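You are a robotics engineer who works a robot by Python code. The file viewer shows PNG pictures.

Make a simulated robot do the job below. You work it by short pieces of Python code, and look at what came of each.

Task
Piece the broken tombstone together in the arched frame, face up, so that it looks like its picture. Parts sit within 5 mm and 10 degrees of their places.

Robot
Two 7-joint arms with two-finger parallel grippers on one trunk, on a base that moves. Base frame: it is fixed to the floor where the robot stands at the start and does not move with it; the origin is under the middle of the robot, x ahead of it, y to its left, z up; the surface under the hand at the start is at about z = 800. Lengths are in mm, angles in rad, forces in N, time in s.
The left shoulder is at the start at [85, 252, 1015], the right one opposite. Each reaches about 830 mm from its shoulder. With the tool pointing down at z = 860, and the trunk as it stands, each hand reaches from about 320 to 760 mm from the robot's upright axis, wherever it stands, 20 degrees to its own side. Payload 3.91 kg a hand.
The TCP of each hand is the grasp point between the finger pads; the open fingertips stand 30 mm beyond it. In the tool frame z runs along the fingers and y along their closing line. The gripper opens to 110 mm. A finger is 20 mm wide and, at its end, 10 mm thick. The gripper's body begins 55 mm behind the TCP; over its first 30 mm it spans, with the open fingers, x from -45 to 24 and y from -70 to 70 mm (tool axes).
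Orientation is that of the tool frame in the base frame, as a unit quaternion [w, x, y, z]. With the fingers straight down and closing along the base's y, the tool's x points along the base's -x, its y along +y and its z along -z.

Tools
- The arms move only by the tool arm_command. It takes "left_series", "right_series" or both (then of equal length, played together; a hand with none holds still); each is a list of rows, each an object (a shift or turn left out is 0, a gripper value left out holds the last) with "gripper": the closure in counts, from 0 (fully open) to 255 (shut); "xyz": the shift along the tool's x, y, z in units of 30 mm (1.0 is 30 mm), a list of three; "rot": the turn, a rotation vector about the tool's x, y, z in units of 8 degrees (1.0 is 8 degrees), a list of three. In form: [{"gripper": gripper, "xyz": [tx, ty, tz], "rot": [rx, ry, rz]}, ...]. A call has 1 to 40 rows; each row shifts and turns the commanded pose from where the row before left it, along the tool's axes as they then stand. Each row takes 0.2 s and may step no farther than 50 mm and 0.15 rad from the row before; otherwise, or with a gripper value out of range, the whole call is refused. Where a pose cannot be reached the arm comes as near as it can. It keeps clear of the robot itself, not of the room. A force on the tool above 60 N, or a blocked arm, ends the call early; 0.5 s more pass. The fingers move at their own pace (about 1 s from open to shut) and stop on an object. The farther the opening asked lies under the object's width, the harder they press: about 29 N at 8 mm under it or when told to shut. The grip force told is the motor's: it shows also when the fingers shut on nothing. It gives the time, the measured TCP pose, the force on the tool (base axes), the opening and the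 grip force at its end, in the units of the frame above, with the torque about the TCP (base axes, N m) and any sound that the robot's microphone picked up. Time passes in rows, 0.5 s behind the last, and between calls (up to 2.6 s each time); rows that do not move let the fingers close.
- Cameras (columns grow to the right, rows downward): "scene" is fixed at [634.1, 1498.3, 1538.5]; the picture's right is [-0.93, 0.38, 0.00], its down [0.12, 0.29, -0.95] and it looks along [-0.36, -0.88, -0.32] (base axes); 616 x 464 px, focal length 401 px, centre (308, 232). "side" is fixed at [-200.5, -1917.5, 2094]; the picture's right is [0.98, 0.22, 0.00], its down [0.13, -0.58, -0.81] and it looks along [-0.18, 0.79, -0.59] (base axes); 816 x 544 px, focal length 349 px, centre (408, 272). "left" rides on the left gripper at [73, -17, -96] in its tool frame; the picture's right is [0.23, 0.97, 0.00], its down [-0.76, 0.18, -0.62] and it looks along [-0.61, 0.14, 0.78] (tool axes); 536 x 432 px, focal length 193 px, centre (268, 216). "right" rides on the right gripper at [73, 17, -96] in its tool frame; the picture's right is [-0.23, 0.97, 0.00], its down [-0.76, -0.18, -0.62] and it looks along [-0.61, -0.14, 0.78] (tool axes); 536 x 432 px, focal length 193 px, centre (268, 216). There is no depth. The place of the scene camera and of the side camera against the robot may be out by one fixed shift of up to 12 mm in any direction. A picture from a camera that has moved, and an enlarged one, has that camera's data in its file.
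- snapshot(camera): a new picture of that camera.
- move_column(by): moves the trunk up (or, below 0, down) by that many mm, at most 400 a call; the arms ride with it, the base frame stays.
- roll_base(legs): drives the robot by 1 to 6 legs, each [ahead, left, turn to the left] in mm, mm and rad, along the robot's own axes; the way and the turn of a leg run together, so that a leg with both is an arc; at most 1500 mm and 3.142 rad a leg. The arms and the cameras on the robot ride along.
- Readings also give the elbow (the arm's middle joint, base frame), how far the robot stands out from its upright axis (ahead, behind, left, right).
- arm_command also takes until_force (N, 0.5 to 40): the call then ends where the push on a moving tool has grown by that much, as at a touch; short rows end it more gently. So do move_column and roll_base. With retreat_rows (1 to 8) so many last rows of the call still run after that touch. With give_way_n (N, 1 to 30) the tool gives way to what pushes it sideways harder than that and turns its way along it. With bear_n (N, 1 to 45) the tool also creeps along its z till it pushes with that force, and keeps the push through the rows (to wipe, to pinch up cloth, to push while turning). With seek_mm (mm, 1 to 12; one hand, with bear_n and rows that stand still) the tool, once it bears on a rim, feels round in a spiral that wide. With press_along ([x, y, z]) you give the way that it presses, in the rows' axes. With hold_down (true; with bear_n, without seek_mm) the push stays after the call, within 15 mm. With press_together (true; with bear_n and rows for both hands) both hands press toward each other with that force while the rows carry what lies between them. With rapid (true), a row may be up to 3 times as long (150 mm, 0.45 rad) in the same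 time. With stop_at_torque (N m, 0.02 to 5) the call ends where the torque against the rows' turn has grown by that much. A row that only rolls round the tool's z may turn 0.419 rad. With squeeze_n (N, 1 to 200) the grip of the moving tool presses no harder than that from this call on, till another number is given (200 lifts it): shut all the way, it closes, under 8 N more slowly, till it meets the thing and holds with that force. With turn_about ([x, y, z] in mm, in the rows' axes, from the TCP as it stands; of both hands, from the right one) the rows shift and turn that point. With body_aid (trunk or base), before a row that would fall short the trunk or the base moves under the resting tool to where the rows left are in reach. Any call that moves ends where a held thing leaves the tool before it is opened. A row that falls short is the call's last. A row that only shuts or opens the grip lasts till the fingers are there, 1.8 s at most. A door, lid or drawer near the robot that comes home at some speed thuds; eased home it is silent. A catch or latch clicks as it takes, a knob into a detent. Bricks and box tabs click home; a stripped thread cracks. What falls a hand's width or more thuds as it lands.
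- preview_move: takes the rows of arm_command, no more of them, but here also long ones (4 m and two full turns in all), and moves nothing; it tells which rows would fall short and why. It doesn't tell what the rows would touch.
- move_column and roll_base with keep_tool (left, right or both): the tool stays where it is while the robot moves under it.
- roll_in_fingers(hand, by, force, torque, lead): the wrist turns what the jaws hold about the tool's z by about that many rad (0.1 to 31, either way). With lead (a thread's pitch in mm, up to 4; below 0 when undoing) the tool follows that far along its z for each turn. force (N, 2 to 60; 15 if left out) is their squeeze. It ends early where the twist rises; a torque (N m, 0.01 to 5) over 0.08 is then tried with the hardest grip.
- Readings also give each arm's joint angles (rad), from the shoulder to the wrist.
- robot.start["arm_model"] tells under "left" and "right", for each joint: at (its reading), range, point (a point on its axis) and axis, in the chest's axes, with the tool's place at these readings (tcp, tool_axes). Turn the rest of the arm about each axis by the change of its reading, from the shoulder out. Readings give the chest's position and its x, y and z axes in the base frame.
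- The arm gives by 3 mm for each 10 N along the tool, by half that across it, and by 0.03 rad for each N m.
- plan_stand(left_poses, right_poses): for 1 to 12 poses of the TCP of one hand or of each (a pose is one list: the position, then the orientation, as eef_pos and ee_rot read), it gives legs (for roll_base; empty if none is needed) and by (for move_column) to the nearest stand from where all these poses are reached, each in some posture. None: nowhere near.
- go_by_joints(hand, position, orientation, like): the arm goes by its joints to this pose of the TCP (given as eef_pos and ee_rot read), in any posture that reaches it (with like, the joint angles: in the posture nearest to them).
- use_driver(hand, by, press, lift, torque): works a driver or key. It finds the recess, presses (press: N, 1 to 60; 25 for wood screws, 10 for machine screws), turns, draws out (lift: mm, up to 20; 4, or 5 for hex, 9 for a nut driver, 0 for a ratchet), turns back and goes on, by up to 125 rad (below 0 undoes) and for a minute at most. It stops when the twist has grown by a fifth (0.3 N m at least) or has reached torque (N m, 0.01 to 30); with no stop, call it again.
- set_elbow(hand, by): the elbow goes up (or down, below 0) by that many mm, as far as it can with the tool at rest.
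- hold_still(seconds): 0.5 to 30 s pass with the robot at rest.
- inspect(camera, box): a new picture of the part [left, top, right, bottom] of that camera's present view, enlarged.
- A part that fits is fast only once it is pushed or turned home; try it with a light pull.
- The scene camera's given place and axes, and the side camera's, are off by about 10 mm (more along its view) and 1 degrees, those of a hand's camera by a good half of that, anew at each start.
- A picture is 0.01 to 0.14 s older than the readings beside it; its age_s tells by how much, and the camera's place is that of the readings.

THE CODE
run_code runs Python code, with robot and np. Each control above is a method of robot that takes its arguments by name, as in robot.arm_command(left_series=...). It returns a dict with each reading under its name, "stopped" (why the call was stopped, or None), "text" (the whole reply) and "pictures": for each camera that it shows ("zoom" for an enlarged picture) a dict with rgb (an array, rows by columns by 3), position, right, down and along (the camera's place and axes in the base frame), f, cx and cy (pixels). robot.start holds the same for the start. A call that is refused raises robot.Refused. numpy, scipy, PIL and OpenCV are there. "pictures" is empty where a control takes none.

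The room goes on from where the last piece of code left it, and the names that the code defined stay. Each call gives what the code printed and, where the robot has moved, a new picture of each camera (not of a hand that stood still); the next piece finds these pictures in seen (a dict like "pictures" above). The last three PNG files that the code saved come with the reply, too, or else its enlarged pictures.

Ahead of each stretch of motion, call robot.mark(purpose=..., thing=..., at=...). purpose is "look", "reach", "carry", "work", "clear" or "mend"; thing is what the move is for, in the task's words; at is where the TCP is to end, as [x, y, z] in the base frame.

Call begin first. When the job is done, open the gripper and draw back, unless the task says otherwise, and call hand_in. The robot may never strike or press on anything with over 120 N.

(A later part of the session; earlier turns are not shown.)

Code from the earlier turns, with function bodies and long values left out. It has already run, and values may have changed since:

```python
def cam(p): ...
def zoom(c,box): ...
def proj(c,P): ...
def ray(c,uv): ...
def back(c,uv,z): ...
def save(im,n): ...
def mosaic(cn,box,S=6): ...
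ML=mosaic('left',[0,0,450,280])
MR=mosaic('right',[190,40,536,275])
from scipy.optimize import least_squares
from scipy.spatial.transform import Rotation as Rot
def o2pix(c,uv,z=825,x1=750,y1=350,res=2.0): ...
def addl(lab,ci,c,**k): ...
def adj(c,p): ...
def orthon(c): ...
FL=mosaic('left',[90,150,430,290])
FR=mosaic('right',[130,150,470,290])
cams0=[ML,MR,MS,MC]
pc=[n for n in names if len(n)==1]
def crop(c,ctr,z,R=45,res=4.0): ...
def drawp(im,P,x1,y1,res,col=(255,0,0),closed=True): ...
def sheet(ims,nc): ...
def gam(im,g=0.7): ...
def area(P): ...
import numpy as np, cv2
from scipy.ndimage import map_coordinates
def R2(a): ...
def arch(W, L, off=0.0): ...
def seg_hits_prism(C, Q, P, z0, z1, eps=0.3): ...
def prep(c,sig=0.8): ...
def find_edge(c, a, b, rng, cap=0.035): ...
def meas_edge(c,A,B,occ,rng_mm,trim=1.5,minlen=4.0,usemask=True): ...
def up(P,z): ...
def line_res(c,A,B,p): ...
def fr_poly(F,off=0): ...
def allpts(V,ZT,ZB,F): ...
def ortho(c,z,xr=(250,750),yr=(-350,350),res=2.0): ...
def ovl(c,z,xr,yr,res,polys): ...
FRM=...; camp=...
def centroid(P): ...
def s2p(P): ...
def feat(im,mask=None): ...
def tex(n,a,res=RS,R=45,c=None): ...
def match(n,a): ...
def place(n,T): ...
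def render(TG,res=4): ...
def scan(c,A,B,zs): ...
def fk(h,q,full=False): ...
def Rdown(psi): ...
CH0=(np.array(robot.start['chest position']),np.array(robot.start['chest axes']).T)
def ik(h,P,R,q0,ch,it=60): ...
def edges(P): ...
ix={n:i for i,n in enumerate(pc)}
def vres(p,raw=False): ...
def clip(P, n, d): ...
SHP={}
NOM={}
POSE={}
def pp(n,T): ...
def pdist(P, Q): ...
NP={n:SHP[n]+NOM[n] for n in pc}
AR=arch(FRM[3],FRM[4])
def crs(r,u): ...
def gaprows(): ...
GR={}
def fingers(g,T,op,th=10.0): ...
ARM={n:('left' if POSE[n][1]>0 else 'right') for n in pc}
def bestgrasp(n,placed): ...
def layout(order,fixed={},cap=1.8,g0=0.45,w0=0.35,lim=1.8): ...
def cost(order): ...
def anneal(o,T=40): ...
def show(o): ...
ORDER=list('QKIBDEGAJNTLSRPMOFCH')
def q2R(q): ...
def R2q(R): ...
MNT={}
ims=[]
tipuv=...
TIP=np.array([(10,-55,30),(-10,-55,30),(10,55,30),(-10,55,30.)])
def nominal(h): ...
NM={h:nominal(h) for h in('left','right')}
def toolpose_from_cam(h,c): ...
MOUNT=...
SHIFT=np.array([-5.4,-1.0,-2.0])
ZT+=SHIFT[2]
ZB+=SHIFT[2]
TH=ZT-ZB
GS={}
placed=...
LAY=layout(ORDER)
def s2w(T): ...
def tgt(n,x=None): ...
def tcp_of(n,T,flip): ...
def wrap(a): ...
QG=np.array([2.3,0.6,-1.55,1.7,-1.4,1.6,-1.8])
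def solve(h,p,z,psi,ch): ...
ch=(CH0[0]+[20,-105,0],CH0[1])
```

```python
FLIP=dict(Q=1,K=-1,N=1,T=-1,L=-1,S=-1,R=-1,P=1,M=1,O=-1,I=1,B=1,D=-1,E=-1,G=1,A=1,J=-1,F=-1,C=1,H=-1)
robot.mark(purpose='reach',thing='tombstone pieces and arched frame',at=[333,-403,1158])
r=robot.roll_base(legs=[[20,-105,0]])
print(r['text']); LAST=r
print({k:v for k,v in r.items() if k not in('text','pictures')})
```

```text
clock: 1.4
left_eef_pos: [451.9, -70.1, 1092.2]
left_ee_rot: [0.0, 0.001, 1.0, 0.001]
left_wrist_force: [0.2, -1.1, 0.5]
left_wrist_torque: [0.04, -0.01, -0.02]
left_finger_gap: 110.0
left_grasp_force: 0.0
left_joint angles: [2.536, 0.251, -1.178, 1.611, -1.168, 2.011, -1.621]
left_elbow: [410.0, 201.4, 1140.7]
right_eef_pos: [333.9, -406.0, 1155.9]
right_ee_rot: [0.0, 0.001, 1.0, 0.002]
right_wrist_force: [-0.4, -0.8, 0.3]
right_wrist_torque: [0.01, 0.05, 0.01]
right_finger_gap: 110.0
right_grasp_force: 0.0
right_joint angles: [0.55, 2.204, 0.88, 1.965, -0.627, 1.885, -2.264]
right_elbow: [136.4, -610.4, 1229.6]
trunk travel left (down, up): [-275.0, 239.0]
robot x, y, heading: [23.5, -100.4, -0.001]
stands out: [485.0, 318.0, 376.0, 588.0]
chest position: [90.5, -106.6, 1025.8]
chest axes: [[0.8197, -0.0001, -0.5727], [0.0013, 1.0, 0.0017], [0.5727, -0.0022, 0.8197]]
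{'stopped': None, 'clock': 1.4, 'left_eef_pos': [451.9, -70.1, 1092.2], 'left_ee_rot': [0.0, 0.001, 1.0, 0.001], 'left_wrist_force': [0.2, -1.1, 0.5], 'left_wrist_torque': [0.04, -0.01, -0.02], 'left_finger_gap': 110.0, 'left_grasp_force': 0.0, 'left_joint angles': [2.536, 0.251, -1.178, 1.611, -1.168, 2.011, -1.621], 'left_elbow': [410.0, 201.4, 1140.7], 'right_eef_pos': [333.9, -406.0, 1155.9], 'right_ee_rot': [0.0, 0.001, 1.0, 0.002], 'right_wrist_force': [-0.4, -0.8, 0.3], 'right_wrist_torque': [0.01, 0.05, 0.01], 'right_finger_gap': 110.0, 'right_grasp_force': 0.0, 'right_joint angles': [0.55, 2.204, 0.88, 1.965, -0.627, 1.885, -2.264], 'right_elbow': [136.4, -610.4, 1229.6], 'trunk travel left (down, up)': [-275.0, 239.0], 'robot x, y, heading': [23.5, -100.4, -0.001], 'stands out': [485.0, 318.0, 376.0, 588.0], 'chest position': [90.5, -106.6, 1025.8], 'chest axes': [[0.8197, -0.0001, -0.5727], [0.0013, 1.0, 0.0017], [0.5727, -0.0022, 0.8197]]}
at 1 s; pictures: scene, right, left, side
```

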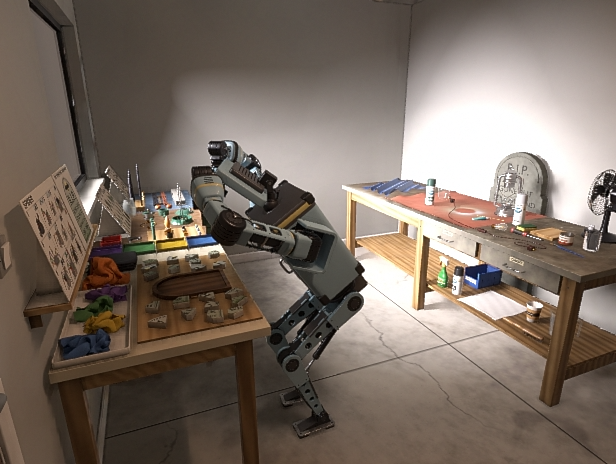

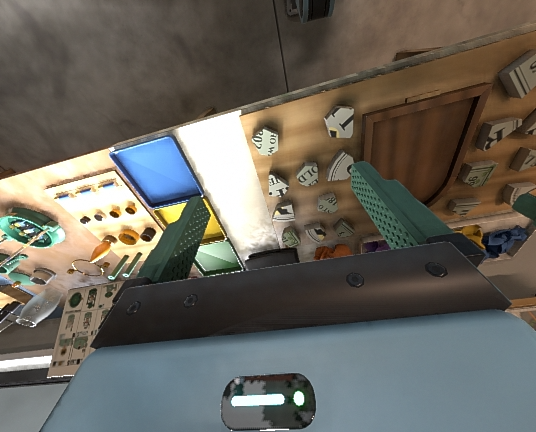

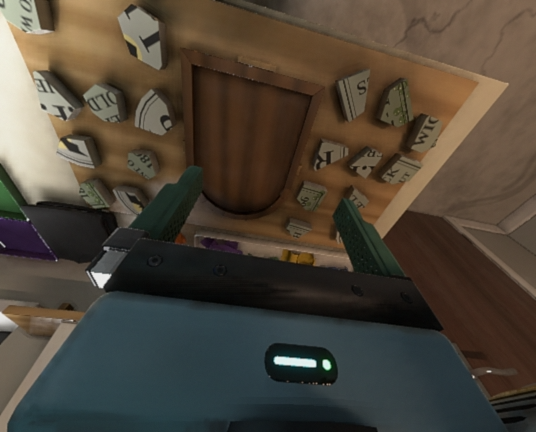

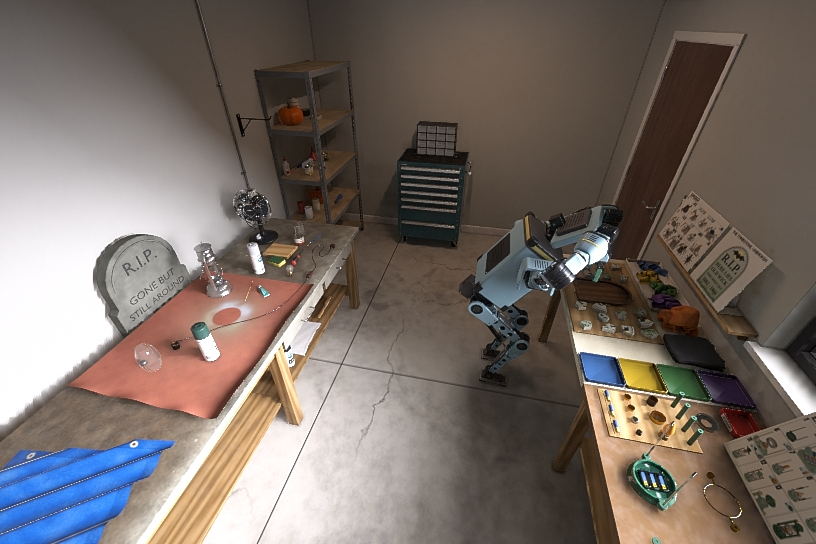

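```python
lib2=r'''
TR=4.0; TRAD=46.0; TK=int(2*TRAD*TR)
_g=TRAD-(np.arange(TK)+0.5)/TR; TXY=np.stack(np.meshgrid(_g,_g,indexing='ij'),-1)
def Rz(a): return Rot.from_rotvec([0,0,a]).as_matrix()
def polymask(n,er=0.0):
    P=SHP[n]; _,no,_=edges(P); return ((TXY@no.T-(P*no).sum(1)).max(-1)<-er)
def camof(view,P,R,m=None):
    m=MOUNT[view['h']] if m is None else m; c=dict(view['c']); c['position']=P+R@m['position']
    for k in('right','down','along'): c[k]=R@m[k]
    return c
def hullmask(c,pts,m):
    pts=pts[((pts-c['position'])@c['along'])>5]
    uv=np.clip(proj(c,pts),-2e4,2e4); cv2.fillConvexPoly(m,cv2.convexHull(np.round(uv).astype(np.int32)),1)
def box(x0,x1,y0,y1,z0,z1): return np.array([(x,y,z) for x in(x0,x1) for y in(y0,y1) for z in(z0,z1)],float)
def toolmask(view,zmax=30.5):
    c=camof(view,np.zeros(3),np.eye(3)); m=np.zeros(c['rgb'].shape[:2],np.uint8); g=view['gap']/2
    for sg in(1,-1):
        hullmask(c,box(-11,11,sg*(g-0.8),sg*(g+11),-60,zmax),m); hullmask(c,box(-11,11,sg*(g-0.8),sg*(g+17),-60,8),m)
        hullmask(c,box(-14,15,sg*(g-2),sg*(g+20),-60,-40),m)
    hullmask(c,box(-45,25.5,-75,75,-85,-54),m)
    return m>0
def getview(h,rd,pts=None,S=4,boxx=None):
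    if boxx is None:
        boxx=[0,0,536,296]
        if pts is not None:
            P=np.array(rd[h+'_eef_pos']); R=q2R(rd[h+'_ee_rot']); c=camof(dict(h=h,c=dict(f=192.9,cx=268,cy=216)),P,R)
            pts=pts[((pts-c['position'])@c['along'])>20]; uv=proj(c,pts)
            boxx=[int(max(0,uv[:,0].min()-6)),int(max(0,uv[:,1].min()-6)),int(min(536,uv[:,0].max()+6)),int(min(296,uv[:,1].max()+6))]
    c=orthon(mosaic(h,boxx,S)); prep(c); P,R=toolpose_from_cam(h,c)
    v=dict(h=h,c=c,P0=P,R0=R,P=P+BIAS[h],R=R.copy(),gap=rd[h+'_finger_gap'],rd={k:x for k,x in rd.items() if k not in('text','pictures')})
    return v
def body6(n):
    b=BODY[n]; return np.r_[b['T'][:2],b['z']],Rz(b['T'][2])
def rectify(c,n,p,R,mask=None,occ=()):
    Q=TXY@R[:,:2].T+p; z=(Q-c['position'])@c['along']; uv=proj(c,Q).astype(np.float32)-0.5; H,W=c['rgb'].shape[:2]
    ok=(z>10)&(uv[...,0]>2)&(uv[...,1]>2)&(uv[...,0]<W-3)&(uv[...,1]<H-3); uv[~ok]=0
    im=cv2.remap(c['rgb'],uv[...,0],uv[...,1],cv2.INTER_CUBIC)
    if mask is not None: ok&=~mask[uv[...,1].round().astype(int),uv[...,0].round().astype(int)]
    return im,ok
def normtex(im,m):
    g=im.astype(np.float32)@np.float32([.3,.35,.35])+3; mf=m.astype(np.float32)
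    gm=cv2.GaussianBlur(g*mf,(0,0),1.5)/(cv2.GaussianBlur(mf,(0,0),1.5)+1e-6)*mf
    bg=cv2.dilate(gm,cv2.getStructuringElement(cv2.MORPH_ELLIPSE,(45,45)))
    bg=cv2.GaussianBlur(bg*mf,(0,0),12)/(cv2.GaussianBlur(mf,(0,0),12)+1e-6)
    x=np.where(m,g/np.maximum(bg,1),0).astype(np.float32)
    return cv2.GaussianBlur(x*mf,(0,0),1.6)/(cv2.GaussianBlur(mf,(0,0),1.6)+1e-6)
def set_ref(n,c,p,R,mask=None):
    im,ok=rectify(c,n,p,R,mask); m=ok&polymask(n,0.7); t=normtex(im,m)
    gy,gx=np.gradient(t); REF[n]=dict(t=t,m=cv2.erode(m.astype(np.uint8),np.ones((7,7),np.uint8))>0,gx=gx,gy=gy,im=im)
def coarse(n,c,p,R,mask,rng=4.0,angs=(0,)):
    ref=REF[n]; best=None
    for a in angs:
        im,ok=rectify(c,n,p,R@Rz(a),mask); m=ok&polymask(n,-rng)
        m2=cv2.erode(ok.astype(np.uint8),np.ones((int(rng*TR),)*2,np.uint8))>0; m2&=ref['m']
        if m2.sum()<400*TR*TR*0.8 or ref['t'][m2].std()<0.06: continue
        t=normtex(im,m); k=int(rng*TR)
        r=cv2.matchTemplate(np.pad(t,k,mode='edge'),ref['t'],cv2.TM_CCOEFF_NORMED,mask=m2.astype(np.float32)); r[~np.isfinite(r)]=0
        i,j=np.unravel_index(np.argmax(r),r.shape)
        if best is None or r[i,j]>best[0]: best=(r[i,j],np.array([-(i-k)/TR,-(j-k)/TR,0]),a)
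    if best is None: return None
    R2_=R@Rz(best[2]); return best[0],p+R2_@best[1],R2_
def patches(n,c,p,R,mask):
    ref=REF[n]; im,ok=rectify(c,n,p,R,mask); m=ok&polymask(n,0.7)
    if m.sum()<150*TR*TR: return []
    t=normtex(im,m); m=(cv2.erode(m.astype(np.uint8),np.ones((7,7),np.uint8))>0)&ref['m']; out=[]; K=32
    for i in range(0,TK-K+1,K):
        for j in range(0,TK-K+1,K):
            mm=m[i:i+K,j:j+K]
            if mm.sum()<250: continue
            ii,jj=np.nonzero(mm); ii=ii+i; jj=jj+j
            gx,gy,tt=ref['gx'][ii,jj],ref['gy'][ii,jj],ref['t'][ii,jj]; G=np.c_[gy,gx]
            B=np.c_[tt,np.ones(len(tt))]; Gp=G-B@np.linalg.lstsq(B,G,rcond=None)[0]; Hh=Gp.T@Gp; ev,U=np.linalg.eigh(Hh)
            if ev[1]<0.12: continue
            d=np.zeros(2)
            for it in range(6):
                v=map_coordinates(t,[ii+d[0],jj+d[1]],order=1); ab=np.linalg.lstsq(B,v,rcond=None)[0]
                if ab[0]<0.25: break
                e=(v-B@ab)/ab[0]; d-=np.linalg.solve(Hh+np.eye(2)*(0.02*ev[1]),Gp.T@e)
            if ab[0]<0.35 or np.abs(d).max()>6 or np.corrcoef(v,tt)[0,1]<0.9: continue
            w=(G**2).sum(1); ci,cj=(ii*w).sum()/w.sum(),(jj*w).sum()/w.sum()
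            x=np.array([TRAD-(ci+.5)/TR,TRAD-(cj+.5)/TR]); xo=x-d/TR
            ev=np.where(ev<0.04*ev[1],0,ev); Wm=(U*np.sqrt(ev/(ev+0.4))).T
            out.append((x,proj(c,p+R[:,:2]@xo),Wm))
    return out
def piece_edges(n,c,p,R,occ,rng,bottom=True):
    P=SHP[n]; out=[]; Q=P@R[:,:2].T+p; _,no,L=edges(P)
    for i in range(len(P)):
        j=(i+1)%len(P)
        r=meas_edge(c,Q[i],Q[j],occ,rng)
        if r and r[3]>1.05 and r[2]>0.012: out.append((np.r_[P[i],0],np.r_[P[j],0],r[0],r[1],np.sqrt(min(r[5],30)/30)/r[4],i))
        d=c['position']-Q[i]
        if bottom and (R[:,:2]@no[i])@d/d[2]>0.15:
            r=meas_edge(c,Q[i]-TH*R[:,2],Q[j]-TH*R[:,2],occ,rng)
            if r and r[3]>1.05 and r[2]>0.012: out.append((np.r_[P[i],-1],np.r_[P[j],-1],r[0],r[1],0.5*np.sqrt(min(r[5],30)/30)/r[4],i))
    return out
def frame_edges(c,occ,rng):
    out=[]
    for k,off in enumerate((0,FRM[5])):
        Q=up(fr_poly(FRM,off),FRM[6])
        for i in range(15):
            A,B=Q[i],Q[(i+1)%15]; ns=int(np.ceil(np.linalg.norm(B-A)/45))
            for s_ in range(ns):
                r=meas_edge(c,A+(B-A)*s_/ns,A+(B-A)*(s_+1)/ns,occ,rng)
                if r and r[3]>1.05 and r[2]>0.012: out.append((15*k+i,15*k+(i+1)%15,r[0],r[1],np.sqrt(min(r[5],30)/30)/r[4]))
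    return out
def occl(skip=None,near=None):
    o=[(pp(q,BODY[q]['T']),BODY[q]['z']-TH,BODY[q]['z'],-0.8) for q in pc if q!=skip and BODY[q]['w']!='hand' and (near is None or np.linalg.norm(BODY[q]['T'][:2]-near)<130)]
    return o
def tex_res(c,p,R,O):
    d=ray(c,O['uv']); n=R[:,2]; t=((p-c['position'])@n)/(d@n); x=(c['position']+t[:,None]*d-p)@R[:,:2]
    return np.einsum('kij,kj->ki',O['W'],x-O['x']).ravel()
def edge_res(c,p,R,O,th):
    A=(O['A']*[1,1,th])@R.T+p; B=(O['B']*[1,1,th])@R.T+p
    return np.r_[line_res(c,A,B,O['p1'])*O['w'],line_res(c,A,B,O['p2'])*O['w']]
def fr_res(c,F,O):
    Q=np.vstack([up(fr_poly(F),F[6]),up(fr_poly(F,F[5]),F[6])]); A,B=Q[O['a']],Q[O['b']]
    return np.r_[line_res(c,A,B,O['p1'])*O['w'],line_res(c,A,B,O['p2'])*O['w']]
def pack(l,ks): return {k:np.array([x[i] for x in l]) for i,k in enumerate(ks)} if len(l) else None
def visible(v,c,R=260):
    out=[]; H,W=c['rgb'].shape[:2]
    for n in pc:
        if BODY[n]['w']=='hand': continue
        p,_=body6(n)
        if (p-c['position'])@c['along']<30 or np.linalg.norm(p[:2]-v['P'][:2])>R: continue
        uv=proj(c,p)
        if -30<uv[0]<W+30 and -30<uv[1]<H+30: out.append(n)
    return out
def locate(v,free=(),held=None,R=260,verbose=True,update=True,edge_only=(),sig_frame=0.25,sig_table=0.25):
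    """fits the tool pose, the pieces in sight and the held piece. held=(name,p,R) in tool axes."""
    m0=toolmask(v); mask=m0.copy(); ct=camof(v,np.zeros(3),np.eye(3)); hp=hR=None
    if held:
        hn,hp,hR=held; mh=toolmask(v,zmax=hp[2])
        r=coarse(hn,ct,hp,hR,mh,4.0,np.radians(np.arange(-8,8.1,2)))
        if r: 
            if verbose: print('held coarse',round(float(r[0]),2),(r[1]-hp).round(1))
            hp,hR=r[1:]
        hp0,hR0=hp.copy(),hR.copy()
        for it in range(4):
            O=pack(patches(hn,ct,hp,hR,mh),('x','uv','W'))
            f=lambda q:np.r_[tex_res(ct,hp+q[:3],Rot.from_rotvec(q[3:]).as_matrix()@hR,O)/0.06,(hp[2]+q[2]-held[1][2])/0.7,(Rot.from_rotvec(q[3:]).as_matrix()@hR)[:2,2]/0.012]
            o=least_squares(f,np.zeros(6),loss='soft_l1',x_scale=[1,1,1,.02,.02,.02]); hp=hp+o.x[:3]; hR=Rot.from_rotvec(o.x[3:]).as_matrix()@hR
        v['held']=(hn,hp,hR); v['heldO']=O
        if verbose: print('held',hn,'n',len(O['x']),'rms',(0.06*np.sqrt(np.mean(o.fun[:-3]**2))).round(3),'shift',(hp-held[1]).round(2),'turn',np.degrees(Rot.from_matrix(hR@held[2].T).as_rotvec()).round(2))
        mm=np.zeros(mask.shape,np.uint8); Q=up(SHP[hn]*1.03,0); hullmask(ct,np.vstack([Q+[0,0,.5],Q-[0,0,TH+.8]])@hR.T+hp,mm); mask|=mm>0
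    v['c']['mask']=cv2.dilate(mask.astype(np.uint8),np.ones((13,13),np.uint8))>0
    c=camof(v,v['P'],v['R']); vis=visible(v,c,R); B={n:body6(n) for n in vis}; sh={}
    for n in vis:
        r=coarse(n,c,*B[n],mask,5.0,np.radians([-6,-3,0,3,6]) if n in free else (0,))
        if r and r[0]>0.6: sh[n]=r
    st=[sh[n][1]-B[n][0] for n in sh if n not in free]
    d=np.median(st,0) if len(st) else np.zeros(3); v['P']=v['P']-d
    T={n:BODY[n]['T'].copy() for n in vis}
    for n in sh:
        e=sh[n][1]-d-B[n][0]
        if n in free or np.linalg.norm(e)>1.0 and sh[n][0]>0.8: T[n]=np.r_[sh[n][1][:2]-d[:2],np.arctan2(sh[n][2][1,0],sh[n][2][0,0])]
    for it,rng in enumerate([None,1.2,0.7,0.6]):
        c=camof(v,v['P'],v['R']); OT={}; OE={}
        for n in vis:
            p,Rn=np.r_[T[n][:2],BODY[n]['z']],Rz(T[n][2])
            if n not in edge_only or rng is None:
                O=pack(patches(n,c,p,Rn,mask),('x','uv','W'))
                if O: OT[n]=O
            if rng and BODY[n]['w']=='table':
                O=pack(piece_edges(n,c,p,Rn,occl(n,p[:2])+[(fr_poly(FRM,FRM[5]),ZB,FRM[6],-0.8)],rng),('A','B','p1','p2','w','i'))
                if O: OE[n]=O
        OF=pack(frame_edges(c,occl(),rng),('a','b','p1','p2','w')) if rng else None
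        ns=[n for n in vis if n in OT or n in OE]
        def f(q,raw=False):
            Rt=Rot.from_rotvec(q[3:6]).as_matrix()@v['R']; c=camof(v,v['P']+q[:3],Rt); r={}; pr=[(v['P']+q[:3]-v['P0']-BIAS[v['h']])/2.5,Rot.from_matrix(Rt@v['R0'].T).as_rotvec()/0.003]
            for k,n in enumerate(ns):
                t=T[n]+q[6+3*k:9+3*k]; p,Rn=np.r_[t[:2],BODY[n]['z']],Rz(t[2])
                if n in OT: r[n+'t']=tex_res(c,p,Rn,OT[n])/0.12
                if n in OE: r[n+'e']=edge_res(c,p,Rn,OE[n],TH)/0.12
                e=t-BODY[n]['T']; e[2]=wrap(e[2])*30; pr.append(e/(5.0 if n in free else sig_frame if BODY[n]['w']=='frame' else sig_table))
            if OF: r['fr']=fr_res(c,FRM,OF)/0.12
            return r if raw else np.concatenate(list(r.values())+pr)
        o=least_squares(f,np.zeros(6+3*len(ns)),loss='soft_l1',x_scale=[1,1,1,.01,.01,.01]+[1,1,.03]*len(ns),max_nfev=20); rr=f(o.x,True)
        v['P']=v['P']+o.x[:3]; v['R']=Rot.from_rotvec(o.x[3:6]).as_matrix()@v['R']
        for k,n in enumerate(ns): T[n]=T[n]+o.x[6+3*k:9+3*k]
    v.update(OT=OT,OE=OE,OF=OF,T={n:T[n] for n in ns},where={n:BODY[n]['w'] for n in ns},mask=mask)
    if verbose:
        print('tool',v['P'].round(2),'vs reading',(v['P']-v['P0']).round(2),'mrad',(1e3*Rot.from_matrix(v['R']@v['R0'].T).as_rotvec()).round(1),'lean',(1e3*v['R'][:2,2]).round(1))
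        print(' fit',' '.join(f"{k}:{len(x)//2}/{0.12*np.median(abs(x)):.2f}" for k,x in rr.items()))
        mv={n:T[n]-BODY[n]['T'] for n in ns}
        print(' moved',' '.join(f"{n}({e[0]:.2f},{e[1]:.2f},{np.degrees(wrap(e[2])):.2f}d)" for n,e in mv.items() if n in free or np.linalg.norm(e[:2])>0.25 or abs(wrap(e[2]))>0.008))
    if update:
        for n in ns:
            if n in free or BODY[n]['w']=='frame' and len(OT.get(n,{'x':[]})['x'])>=8: BODY[n]['T']=T[n].copy()
    return v
def showview(v,name='a.png',extra=(),sc=None):
    c=camof(v,v['P'],v['R']); im=gam(c['rgb']).copy()
    def dr(Q,col):
        if ((Q-c['position'])@c['along']).min()>10: cv2.polylines(im,[np.round((np.clip(proj(c,Q),-3e3,6e3)-.5)*16).astype(np.int32)],True,col,1,cv2.LINE_AA,4)
    for n in pc:
        if BODY[n]['w']!='hand': dr(up(pp(n,BODY[n]['T']),BODY[n]['z']),(255,0,0))
    dr(up(fr_poly(FRM),FRM[6]),(0,255,0)); dr(up(fr_poly(FRM,FRM[5]),FRM[6]),(0,255,0))
    if 'held' in v: hn,hp,hR=v['held']; dr((up(SHP[hn],0)@hR.T+hp)@v['R'].T+v['P'],(255,255,0))
    for Q in extra: dr(Q,(0,200,255))
    for sg in(1,-1): dr(np.array([(10,sg*v['gap']/2,30),(-10,sg*v['gap']/2,30),(-10,sg*v['gap']/2,-20),(10,sg*v['gap']/2,-20)])@v['R'].T+v['P'],(255,0,255))
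    k=min(1,1400/im.shape[1])
    if k<1: im=cv2.resize(im,None,fx=k,fy=k,interpolation=cv2.INTER_AREA)
    save(im,name)
'''
open('lib2.py','w').write(lib2); exec(lib2)
BODY={n:dict(T=POSE[n].copy(),z=ZT,w='table') for n in pc}; REF={}; BIAS={'left':np.zeros(3),'right':np.zeros(3)}
cs=[dict(adj(c,camp[i])) for i,c in enumerate(cams0)]
for c in cs: c['position']=c['position']+SHIFT
for n in pc: set_ref(n,cs[0] if ARM[n]=='left' else cs[1],*body6(n))
VIEWS=[]
for h,c in(('left',ML),('right',MR)):
    P,R=toolpose_from_cam(h,c); v=dict(h=h,c=c,P0=P,R0=R,P=P.copy(),R=R.copy(),gap=110.); VIEWS.append(locate(v,R=700))
for h,b in(('left',[0,0,460,270]),('right',[235,60,536,262])):
    v=getview(h,LAST,S=6,boxx=b); VIEWS.append(locate(v,R=700))
showview(VIEWS[2],'a.png'); showview(VIEWS[3],'b.png')
```

```text
tool [ 430.87   36.22 1091.52] vs reading [ 0.11 -1.22  0.08] mrad [-0.8  0.5  0.1] lean [ 0.3 -1.7]
 fit At:23/0.00 Ae:7/0.04 Bt:26/0.01 Be:3/0.08 Ct:15/0.01 Ce:6/0.06 Dt:40/0.01 De:6/0.09 Et:33/0.01 Ee:7/0.09 Ft:17/0.01 Fe:5/0.08 Gt:21/0.00 Ge:6/0.05 Ht:16/0.01 He:6/0.10 It:28/0.00 Ie:7/0.03 Jt:21/0.00 Je:3/0.05 Kt:17/0.02 Ke:5/0.09 Lt:32/0.01 Le:10/0.08 Mt:22/0.02 Me:7/0.07 Nt:25/0.00 Ne:10/0.05 Ot:15/0.02 Oe:9/0.07 Pt:33/0.01 Pe:7/0.05 Qt:34/0.01 Qe:7/0.11 Rt:23/0.02 Re:7/0.07 fr:42/0.15
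 moved 
tool [ 312.72 -296.67 1156.48] vs reading [ 0.11  1.18 -0.31] mrad [ 0.4 -0.  -0.2] lean [0.  0.7]
 fit At:23/0.00 Ae:9/0.05 Ct:15/0.01 Ce:6/0.07 Dt:31/0.01 De:5/0.09 Et:30/0.01 Ee:6/0.08 Ft:17/0.02 Fe:5/0.14 Gt:21/0.01 Ge:7/0.10 It:28/0.01 Ie:7/0.09 Jt:21/0.00 Je:6/0.06 Kt:21/0.01 Ke:7/0.21 Lt:32/0.00 Le:9/0.07 Mt:22/0.01 Me:6/0.15 Nt:25/0.00 Ne:10/0.05 Ot:15/0.01 Oe:8/0.07 Pt:33/0.00 Pe:8/0.13 Qt:34/0.00 Qe:5/0.27 Rt:23/0.01 Re:8/0.10 St:21/0.00 Se:5/0.04 Tt:22/0.00 Te:8/0.06 fr:41/0.11
 moved 
tool [ 451.46  -69.81 1091.33] vs reading [ 0.24 -0.22 -1.04] mrad [-0.5 -1.3 -0.9] lean [0.6 1.5]
 fit At:1/0.01 Ae:3/0.07 Bt:26/0.01 Be:6/0.21 Ct:7/0.01 Ce:5/0.05 Dt:40/0.01 De:7/0.09 Et:33/0.00 Ee:6/0.08 Ft:17/0.01 Fe:5/0.08 Gt:21/0.01 Ge:7/0.10 Ht:16/0.00 He:6/0.09 It:28/0.01 Ie:7/0.04 Jt:21/0.00 Je:6/0.06 Lt:26/0.01 Le:6/0.05 Mt:22/0.02 Me:7/0.08 Nt:25/0.00 Ne:9/0.05 Ot:15/0.02 Oe:8/0.07 Pt:33/0.01 Pe:8/0.04 Qt:34/0.01 Qe:7/0.11 Rt:23/0.01 Re:6/0.06 St:21/0.01 Se:6/0.07 Tt:11/0.02 Te:6/0.07 fr:46/0.06
 moved 
tool [ 333.15 -402.28 1155.88] vs reading [-0.23  2.7  -0.59] mrad [0.  2.1 2. ] lean [-0.6  2.9]
 fit At:13/0.00 Ae:8/0.11 Bt:26/0.02 Be:6/0.21 Ct:8/0.01 Ce:4/0.08 Dt:40/0.01 De:7/0.13 Gt:21/0.01 Ge:7/0.09 Jt:18/0.00 Je:5/0.14 Kt:21/0.00 Ke:7/0.06 Lt:32/0.01 Le:8/0.08 Mt:22/0.01 Me:7/0.10 Nt:21/0.00 Ne:9/0.05 Ot:15/0.01 Oe:8/0.07 Pt:33/0.01 Pe:8/0.06 Qt:34/0.01 Qe:8/0.17 Rt:23/0.01 Re:8/0.06 St:21/0.01 Se:5/0.06 Tt:22/0.01 Te:8/0.06 fr:30/0.08
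 moved
at 1 s; pictures: a.png, b.png
```

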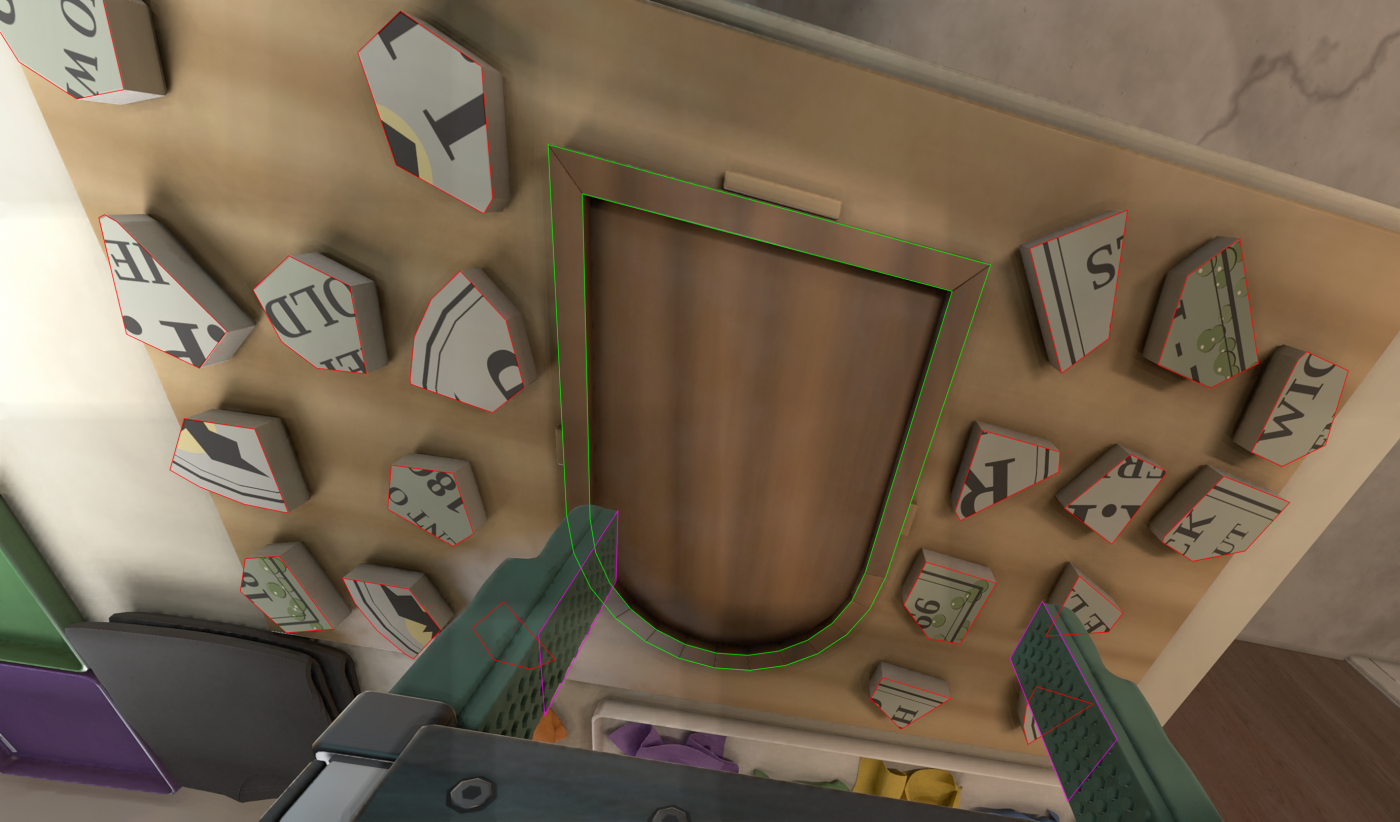

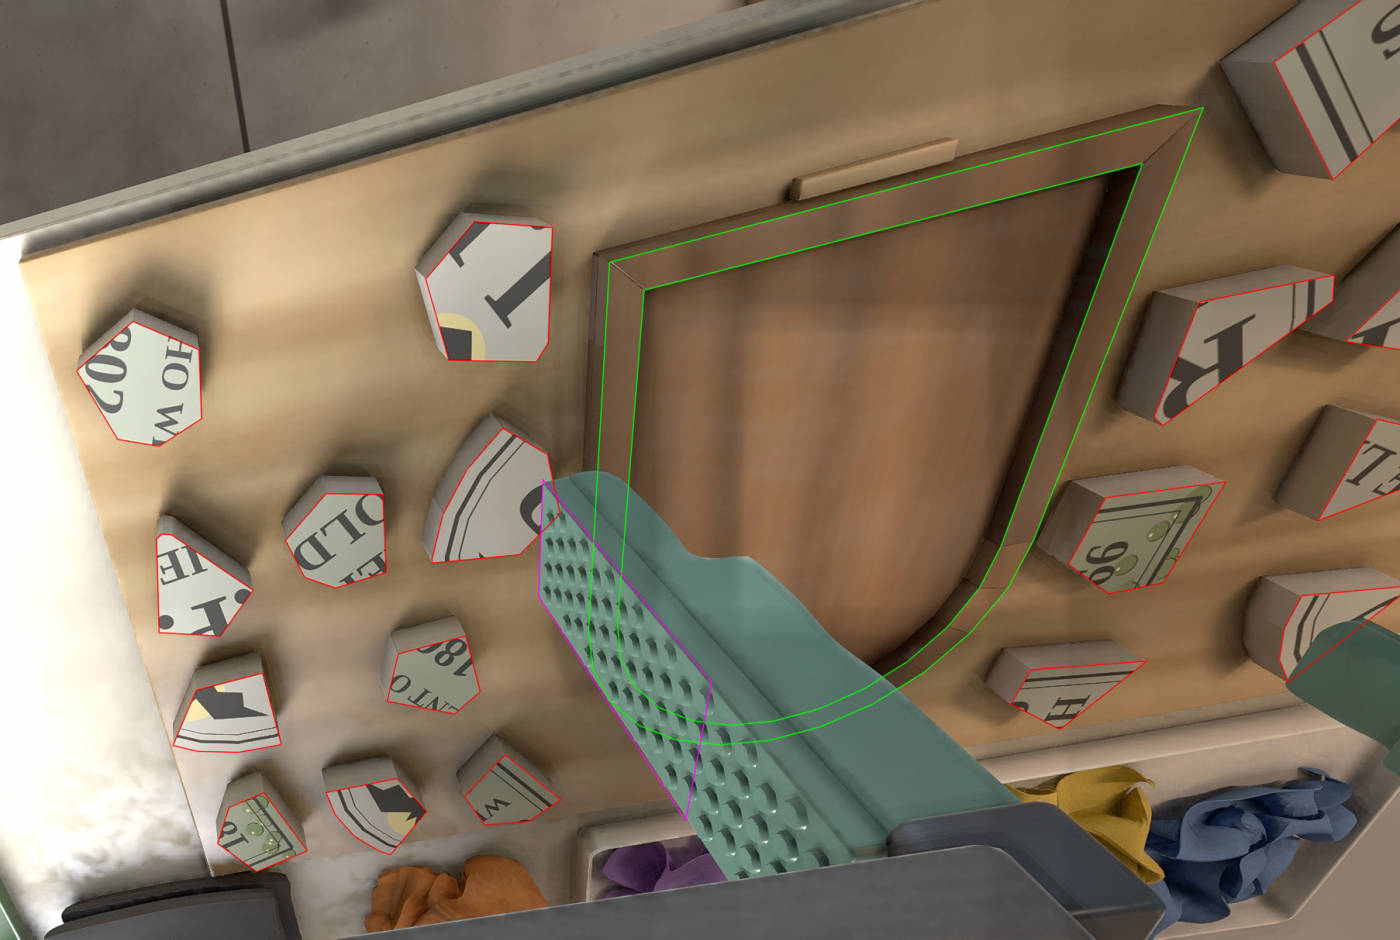

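```python
def rescale(s,c,shift):
    global ZT,ZB,TH,FRM,AR
    f=lambda X: c+s*(np.asarray(X)-c)+shift
    fz=lambda z: f([0,0,z])[2]; fxy=lambda p: f([p[0],p[1],0])[:2]
    for n in pc:
        SHP[n]=SHP[n]*s; NOM[n]=NOM[n]*s; NP[n]=NP[n]*s
        for g in GR[n]+[GS[n]]: g['c']=g['c']*s; g['w']=g['w']*s
        BODY[n]['T'][:2]=fxy(BODY[n]['T']); BODY[n]['z']=fz(BODY[n]['z'])
    ZT,ZB=fz(ZT),fz(ZB); TH=ZT-ZB
    FRM=np.r_[fxy(FRM),FRM[2],FRM[3:6]*s,fz(FRM[6]),fz(FRM[7])]
    for k in cs: k['position']=f(k['position'])
    for v in VIEWS:
        o=v['R']@MOUNT[v['h']]['position']; v['P']=f(v['P']+o)-o
    for n in pc: set_ref(n,cs[0] if ARM[n]=='left' else cs[1],*body6(n))
def simfit(vs):
    A=np.array([v['P']+v['R']@MOUNT[v['h']]['position'] for v in vs]); B=np.array([v['P0']+v['R']@MOUNT[v['h']]['position'] for v in vs])
    c=A.mean(0); s=((A-c)*(B-B.mean(0))).sum()/((A-c)**2).sum(); return s,c,B.mean(0)-c
s_,c_,d_=simfit(VIEWS); print(s_,c_,d_); rescale(s_,c_,d_); print(ZT,ZB,TH,FRM,[(v['P']-v['P0']).round(1) for v in VIEWS])
def ss(t,a,b,k=0.35):
    # smooth 0..1 between rows a and b, with even speed in the middle
    u=np.clip((np.asarray(t,float)-a)/(b-a),0,1); v=1/(1-k)
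    up_=lambda x: v*(x/2-k/(2*np.pi)*np.sin(np.pi*x/k))
    return np.where(u<k,up_(u),np.where(u>1-k,1-up_(1-u),v*(u-k/2)))
def cnt(gap): return int(np.clip(round(255*(1-gap/110)),0,255))
def mkrows(P0,R0,Ps,Rs,gr=None):
    rows=[]; P,R=P0,R0
    for k,(p,r) in enumerate(zip(Ps,Rs)):
        d=dict(xyz=[float(x) for x in R.T@(p-P)/30],rot=[float(x) for x in np.degrees(Rot.from_matrix(R.T@r).as_rotvec())/8])
        if gr is not None and gr[k] is not None: d['gripper']=int(gr[k])
        rows.append(d); P,R=p,r
    return rows
def heading(R): return np.arctan2(R[1,0],R[0,0])
def turn_for(h,rd,P1,psi1,R0=None):
    # the turn that keeps joint 7 inside its range
    ch=(np.array(rd['chest position']),np.array(rd['chest axes']).T); P0=np.array(rd[h+'_eef_pos']); a0=heading(q2R(rd[h+'_ee_rot']) if R0 is None else R0)
    return ch,P0,a0
def unwrapped(h,p,psi):
    ch=(np.array(LAST['chest position']),np.array(LAST['chest axes']).T); q,e=solve(h,p[:2],900,psi,ch)
    q0,_=solve(h,p[:2],900,np.pi+(1.6 if h=='left' else -1.6),ch)
    return np.pi+(1.6+(q[6]-q0[6]) if h=='left' else -1.6-(q[6]-q0[6])),q[6]
def arc(h,P0,R0,P1,R1,zc,lift=3,land=3,vmax=42,zsafe0=None,zsafe1=None):
    """rise to zc, travel and turn, sink to P1, blended."""
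    a0,_=unwrapped(h,P0,heading(R0)); a1,_=unwrapped(h,P1,heading(R1)); da=a1-a0
    D=np.linalg.norm(P1[:2]-P0[:2]); nt=int(np.ceil(max(D/vmax/0.7,abs(da)/0.14/0.75,4)))
    n=lift+nt+land; t=np.arange(1,n+1); u=ss(t,lift,lift+nt,0.3); w=ss(t,lift,lift+nt,0.25)
    z=P0[2]+(zc-P0[2])*ss(t,0,lift+2,0.5)+(P1[2]-zc)*ss(t,n-land-3,n,0.5)
    Ps=np.c_[P0[:2]+u[:,None]*(P1[:2]-P0[:2]),z]
    e=Rot.from_matrix((Rz(da)@R0).T@R1).as_rotvec()
    Rs=[Rz(da*k)@R0@Rot.from_rotvec(e*k).as_matrix() for k in w]
    return list(Ps),Rs
DEPTH={n:(7.0 if GS[n]['drop'] else 8.0) for n in pc}
def pickpose(n,dz=0):
    p,a=tcp_of(n,BODY[n]['T'],FLIP[n]); return np.r_[p,BODY[n]['z']+30-DEPTH[n]+dz],Rdown(a)
def rdpose(h,rd): return np.array(rd[h+'_eef_pos']),q2R(rd[h+'_ee_rot'])
P0,R0=rdpose('right',LAST); P1,R1=pickpose('Q',28); print(P1,np.degrees(heading(R1)))
t=np.arange(1,19); u=ss(t,0,15); da=wrap(heading(R1)-heading(R0))
Ps=np.c_[P0[:2]+u[:,None]*(P1[:2]-P0[:2]),P0[2]+(P1[2]-P0[2])*ss(t,0,18,0.45)]; Rs=[Rz(da*k)@R0 for k in u]
rows=mkrows(P0,R0,Ps,Rs)
p2,a2=tcp_of('Q',tgt('Q'),1); Pb,Rb=arc('right',P1,R1,np.r_[p2,885],Rdown(a2),915)
print(robot.preview_move(right_series=rows)['text'])
print(len(rows),len(Pb)); print(robot.preview_move(right_series=rows+mkrows(P1,R1,Pb,Rb))['text'])
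```

```text
1.007685742521053 [ 305.33966559 -187.78343733 1221.1973411 ] [-0.05739174 -0.60897996  0.46416363]
831.3976833669956 810.0708172808911 21.326866086104474 [ 3.98681247e+02 -1.09329376e+02  1.50325487e-02  9.55330864e+01
  1.75467011e+02  1.53120675e+01  8.27260107e+02  8.16372978e+02] [array([ 0.4, -0.3,  0.3]), array([-0.5, -0.2,  0.4]), array([ 0.7, -0.1, -0.8]), array([-0.6,  0.5,  0.1])]
[ 689.32654058 -426.57805533  881.39768337] 108.65754188920627
every row is in reach
18 22
right hand would fall short: row 29, 30, 31, 32, 33, 34, 35, 36 (row 29: joint 2 at its end (1 is at the shoulder); short by 39.0 mm and 0.105 rad; the last pose is in reach with the trunk moved by 50.0 mm; with body_aid the robot looks for a place from which the rows are in reach)
at 1 s; pictures: scene, side
```

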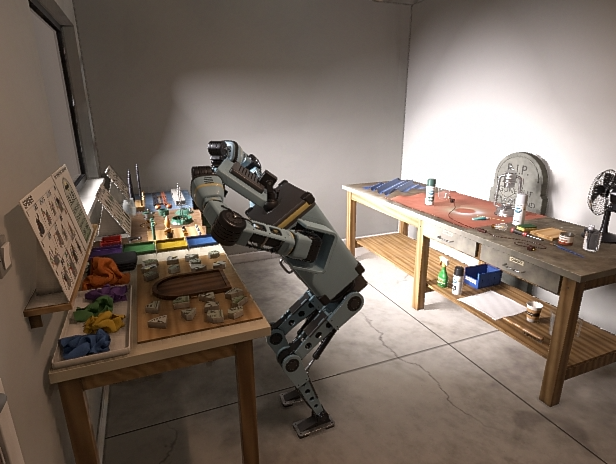

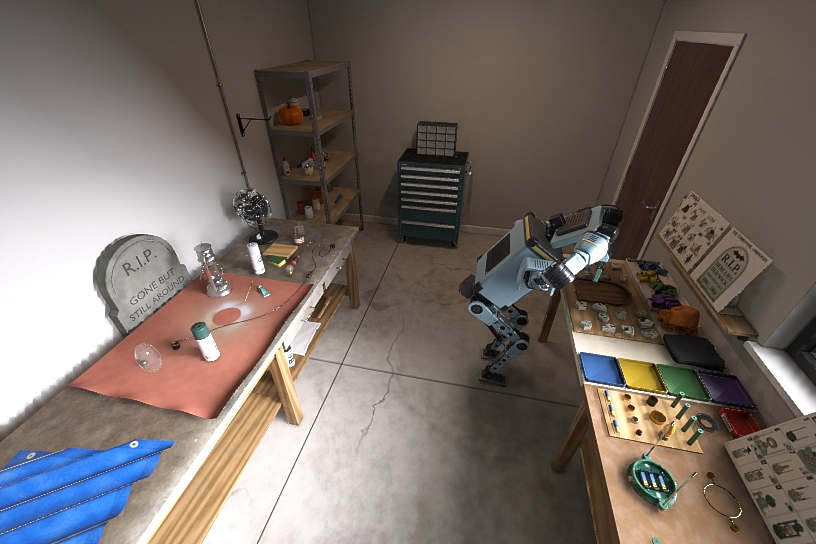

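```python
ch=(np.array(LAST['chest position']),np.array(LAST['chest axes']).T)
q0=np.array(LAST['right_joint angles'])
for tgtP in ([P1[0],P1[1],950.],[640,-430,980.],[560,-440,1000.]):
    q1,e=solve('right',np.array(tgtP[:2]),tgtP[2],heading(R1),ch); print(tgtP,q1.round(2),e)
    for k in np.linspace(0,1,9):
        p,R,ax,pt=fk('right',q0+(q1-q0)*k,True); p=ch[0]+ch[1]@p; A=np.array(LAST['right_eef_pos']); B=np.array(tgtP); u=np.clip((p-A)@(B-A)/((B-A)@(B-A)),0,1)
        print('  ',p.round(),'off',np.linalg.norm(p-A-u*(B-A)).round(),'z-axis',(ch[1]@R)[:,2].round(2),'elbow',(ch[0]+ch[1]@pt[3]).round())
def tri(c1,u1,c2,u2):
    d1,d2=ray(c1,np.array(u1,float)),ray(c2,np.array(u2,float)); t=np.linalg.lstsq(np.c_[d1,-d2],c2['position']-c1['position'],rcond=None)[0]; return (c1['position']+t[0]*d1+c2['position']+t[1]*d2)/2
sc=cam(robot.start['pictures']['scene']); sd=cam(robot.start['pictures']['side'])
print('card foot',tri(sc,(70,303),sd,(657,234)),'card top',tri(sc,(20,202),sd,(692,191)))
```

```text
[np.float64(689.3265405807352), np.float64(-426.5780553303274), 950.0] [ 2.43  0.55 -1.66  0.92 -1.43  1.74 -1.53] 6.91640733393058e-13
   [ 334. -406. 1156.] off 0.0 z-axis [ 0.  0. -1.] elbow [ 138. -614. 1228.]
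   [ 358. -498. 1154.] off 91.0 z-axis [ 0.11  0.23 -0.97] elbow [ 105. -655. 1168.]
   [ 384. -574. 1115.] off 165.0 z-axis [ 0.2   0.43 -0.88] elbow [ 101. -682. 1098.]
   [ 426. -613. 1049.] off 206.0 z-axis [ 0.21  0.57 -0.79] elbow [ 129. -691. 1033.]
   [ 485. -605.  981.] off 203.0 z-axis [ 0.15  0.65 -0.74] elbow [ 182. -683.  987.]
   [ 548. -559.  930.] off 164.0 z-axis [ 0.05  0.66 -0.75] elbow [ 249. -658.  969.]
   [ 604. -498.  904.] off 111.0 z-axis [-0.05  0.56 -0.83] elbow [ 315. -618.  983.]
   [ 650. -449.  908.] off 60.0 z-axis [-0.08  0.33 -0.94] elbow [ 368. -567. 1024.]
   [ 689. -427.  950.] off 0.0 z-axis [ 0.  0. -1.] elbow [ 397. -508. 1085.]
[640, -430, 980.0] [ 2.51  0.7  -1.64  1.21 -1.39  1.79 -1.38] 2.044606904083865e-13
   [ 334. -406. 1156.] off 0.0 z-axis [ 0.  0. -1.] elbow [ 138. -614. 1228.]
   [ 350. -490. 1152.] off 83.0 z-axis [ 0.1   0.2  -0.98] elbow [ 102. -652. 1173.]
   [ 370. -558. 1118.] off 149.0 z-axis [ 0.17  0.37 -0.92] elbow [  94. -679. 1109.]
   [ 404. -593. 1064.] off 185.0 z-axis [ 0.18  0.5  -0.85] elbow [ 116. -691. 1049.]
   [ 454. -589. 1009.] off 183.0 z-axis [ 0.13  0.58 -0.8 ] elbow [ 163. -688. 1005.]
   [ 511. -551.  968.] off 148.0 z-axis [ 0.05  0.59 -0.8 ] elbow [ 224. -671.  988.]
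   [ 563. -499.  948.] off 98.0 z-axis [-0.03  0.5  -0.86] elbow [ 286. -640. 1000.]
   [ 605. -453.  951.] off 49.0 z-axis [-0.06  0.3  -0.95] elbow [ 336. -600. 1039.]
   [ 640. -430.  980.] off 0.0 z-axis [ 0.  0. -1.] elbow [ 366. -552. 1099.]
[560, -440, 1000.0] [ 2.55  0.92 -1.57  1.58 -1.34  1.86 -1.2 ] 5.547094485094959e-13
   [ 334. -406. 1156.] off 0.0 z-axis [ 0.  0. -1.] elbow [ 138. -614. 1228.]
   [ 341. -480. 1149.] off 72.0 z-axis [ 0.08  0.14 -0.99] elbow [ 100. -648. 1181.]
   [ 351. -538. 1120.] off 129.0 z-axis [ 0.13  0.28 -0.95] elbow [  86. -673. 1125.]
   [ 373. -570. 1077.] off 159.0 z-axis [ 0.15  0.39 -0.91] elbow [  98. -688. 1070.]
   [ 409. -570. 1034.] off 158.0 z-axis [ 0.11  0.47 -0.88] elbow [ 134. -691. 1028.]
   [ 453. -544. 1002.] off 129.0 z-axis [ 0.05  0.48 -0.88] elbow [ 184. -684. 1008.]
   [ 496. -504.  985.] off 84.0 z-axis [-0.01  0.41 -0.91] elbow [ 239. -665. 1013.]
   [ 532. -464.  985.] off 39.0 z-axis [-0.03  0.24 -0.97] elbow [ 286. -639. 1044.]
   [ 560. -440. 1000.] off 0.0 z-axis [ 0.  0. -1.] elbow [ 317. -605. 1095.]
card foot [894.33099609 279.77382969 986.5594514 ] card top [ 958.35720074  255.56333388 1286.96007459]
at 1 s; pictures: none, as the robot has not moved
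```

```python
far={n:abs(BODY[n]['T'][1]+109)>228 for n in pc}; print([n for n in pc if far[n]])
cost0=cost
def cost(o):
    c=cost0(o); first=True
    for a,b in zip(o,o[1:]):
        if ARM[a]!=ARM[b]:
            c+=0.15
            if not far[b] and not(first and ARM[b]=='right'): c+=0.6
            first=False
    return c
for o in ['QKIBDEGAJTNLSRPMOCFH','QKIBDEGAJTNLSRPMOHFC','DIEJBGAQKNLPTMRSOHFC','IDEBGAJQKTNLSRPMOCFH']:
    show(list(o)); b,k=anneal(o,50); show(b[1])
```

```text
['A', 'C', 'E', 'F', 'H', 'I', 'L', 'P', 'Q', 'R', 'S', 'T']
-26.73 Q:1.8 K:1.8 I:1.8 B:1.8 D:1.7 E:1.8 G:1.8 A*:1.8 J*:1.8 T*:1.8 N:1.8 L:1.8 S*:1.8 R*:1.8 P*:1.5 M*:1.5 O*:1.5 C*:1.8 F*:1.5 H*:1.5
-27.18 Q:1.8 K:1.8 I:1.8 A:1.8 D:1.7 B:1.8 T*:1.8 R*:1.8 M*:1.8 E*:1.8 G*:1.8 F*:1.8 H*:1.7 C*:1.8 J*:1.8 P*:1.8 L:1.8 N:1.8 O*:1.7 S*:1.7
-27.18 Q:1.8 K:1.8 I:1.8 B:1.8 D:1.7 E:1.8 G:1.8 A*:1.8 J*:1.8 T*:1.8 N:1.8 L:1.8 S*:1.8 R*:1.8 P*:1.6 M*:1.6 O*:1.6 H*:1.6 F*:1.6 C*:1.8
-27.19 Q:1.8 K:1.8 I:1.8 B:1.8 D:1.7 E:1.8 J*:1.8 G:1.8 A*:1.8 T*:1.8 N:1.8 S*:1.8 R*:1.8 L:1.8 P*:1.6 O*:1.6 M*:1.6 F*:1.6 C*:1.8 H*:1.6
-24.6 D:1.8 I:1.8 E:1.8 J*:1.8 B:1.8 G:1.8 A*:1.4 Q:1.4 K:1.4 N:1.8 L:1.8 P*:1.4 T*:1.8 M*:1.4 R*:1.8 S*:1.8 O*:1.4 H*:1.4 F*:1.5 C*:1.8
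-25.5 D:1.8 I:1.8 A:1.8 B:1.8 G*:1.8 E:1.8 J*:1.8 P*:1.8 L:1.8 N:1.4 Q:1.6 M*:1.5 K:1.4 T*:1.6 S*:1.8 O*:1.4 R*:1.8 F*:1.6 C*:1.8 H*:1.4
-22.48 I:1.8 D:1.1 E:1.8 B:1.8 G:1.8 A*:1.6 J*:1.8 Q:1.1 K:1.1 T*:1.8 N:1.8 L:1.8 S*:1.8 R*:1.8 P*:1.6 M*:1.5 O*:1.4 C*:1.8 F*:1.3 H*:1.4
-25.14 B:1.8 D:1.8 E:1.8 J*:1.8 N:1.8 K:1.8 Q:1.4 S*:1.8 R*:1.8 A:1.8 G*:1.8 I:1.6 F*:1.6 C*:1.8 H*:1.7 P*:1.8 L:1.4 M*:1.4 O*:1.4 T*:1.4
at 1 s; pictures: none, as the robot has not moved
```

```python
ORDER=list('QKIBDEGAJTNLSRPMOHFC')
placed=frozenset()
for n in ORDER:
    b=bestgrasp(n,placed); placed|={n}
    if (b[1]['e'],b[1]['s'],b[2])!=(GS[n]['e'],GS[n]['s'],GS[n]['drop']): print('grasp changes',n,b[1]['e'],b[1]['s'],b[2])
LAY=layout(ORDER)
def brief(r,h):
    print('t',r['clock'],'stopped',r['stopped'],h,r[h+'_eef_pos'],'F',r[h+'_wrist_force'],'gap',r[h+'_finger_gap'],'grip',r[h+'_grasp_force'],'q',r[h+'_joint angles'],'chest',r['chest position'])
    for l in r['text'].split('\n'):
        if ':' not in l or not l.startswith(('left_','right_','clock','trunk travel','robot x','stands out','chest ')): print('  |',l)
P1,R1=pickpose('Q',28)
robot.mark(purpose='reach',thing='tombstone piece, bottom left corner',at=[float(x) for x in P1])
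q1,e=solve('right',np.array([640,-430.]),990,heading(R1),ch)
r=robot.go_by_joints(hand='right',position=[640,-430,990],orientation=R2q(R1),like=[float(x) for x in q1]); brief(r,'right'); LAST=r
def line(P0,R0,P1,R1,n,da=None,nxy=None):
    t=np.arange(1,n+1); u=ss(t,0,nxy or n); da=wrap(heading(R1)-heading(R0)) if da is None else da
    e=Rot.from_matrix((Rz(da)@R0).T@R1).as_rotvec()
    return list(np.c_[P0[:2]+u[:,None]*(P1[:2]-P0[:2]),P0[2]+(P1[2]-P0[2])*ss(t,0,n,0.45)]),[Rz(da*k)@R0@Rot.from_rotvec(e*k).as_matrix() for k in u]
if r['stopped'] is None and np.linalg.norm(np.array(r['right_eef_pos'])-[640,-430,990])<10:
    n=9; P0,R0=rdpose('right',r); rowsR=mkrows(P0,R0,*line(P0,R0,P1,R1,n,nxy=7),[cnt(GS['Q']['w']+12)]*n)
    P0,R0=rdpose('left',r); rowsL=mkrows(P0,R0,*line(P0,R0,np.array([400,190,985.]),pickpose('I')[1],n),[cnt(GS['I']['w']+12)]*n)
    print(max(np.linalg.norm(x['xyz'])*30 for x in rowsL))
    pv=robot.preview_move(left_series=rowsL,right_series=rowsR)['text']; print(pv)
    if pv.startswith('every row'):
        r=robot.arm_command(left_series=rowsL,right_series=rowsR); brief(r,'right'); brief(r,'left'); LAST=r
```

```text
t 6.8 stopped None right [640.0, -430.5, 990.3] F [0.4, 0.1, -0.1] gap 110.0 grip 0.1 q [2.482, 0.698, -1.588, 1.187, -1.417, 1.819, -1.395] chest [88.0, -104.9, 1027.9]
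49.95234523189458
left hand would fall short: row 2, 3 (row 2: the arm would meet the robot's body; short by 19.0 mm and 0.052 rad; another posture of the arm reaches the last pose; with body_aid the robot looks for a place from which the rows are in reach)
at 7 s; pictures: scene, right, side
```

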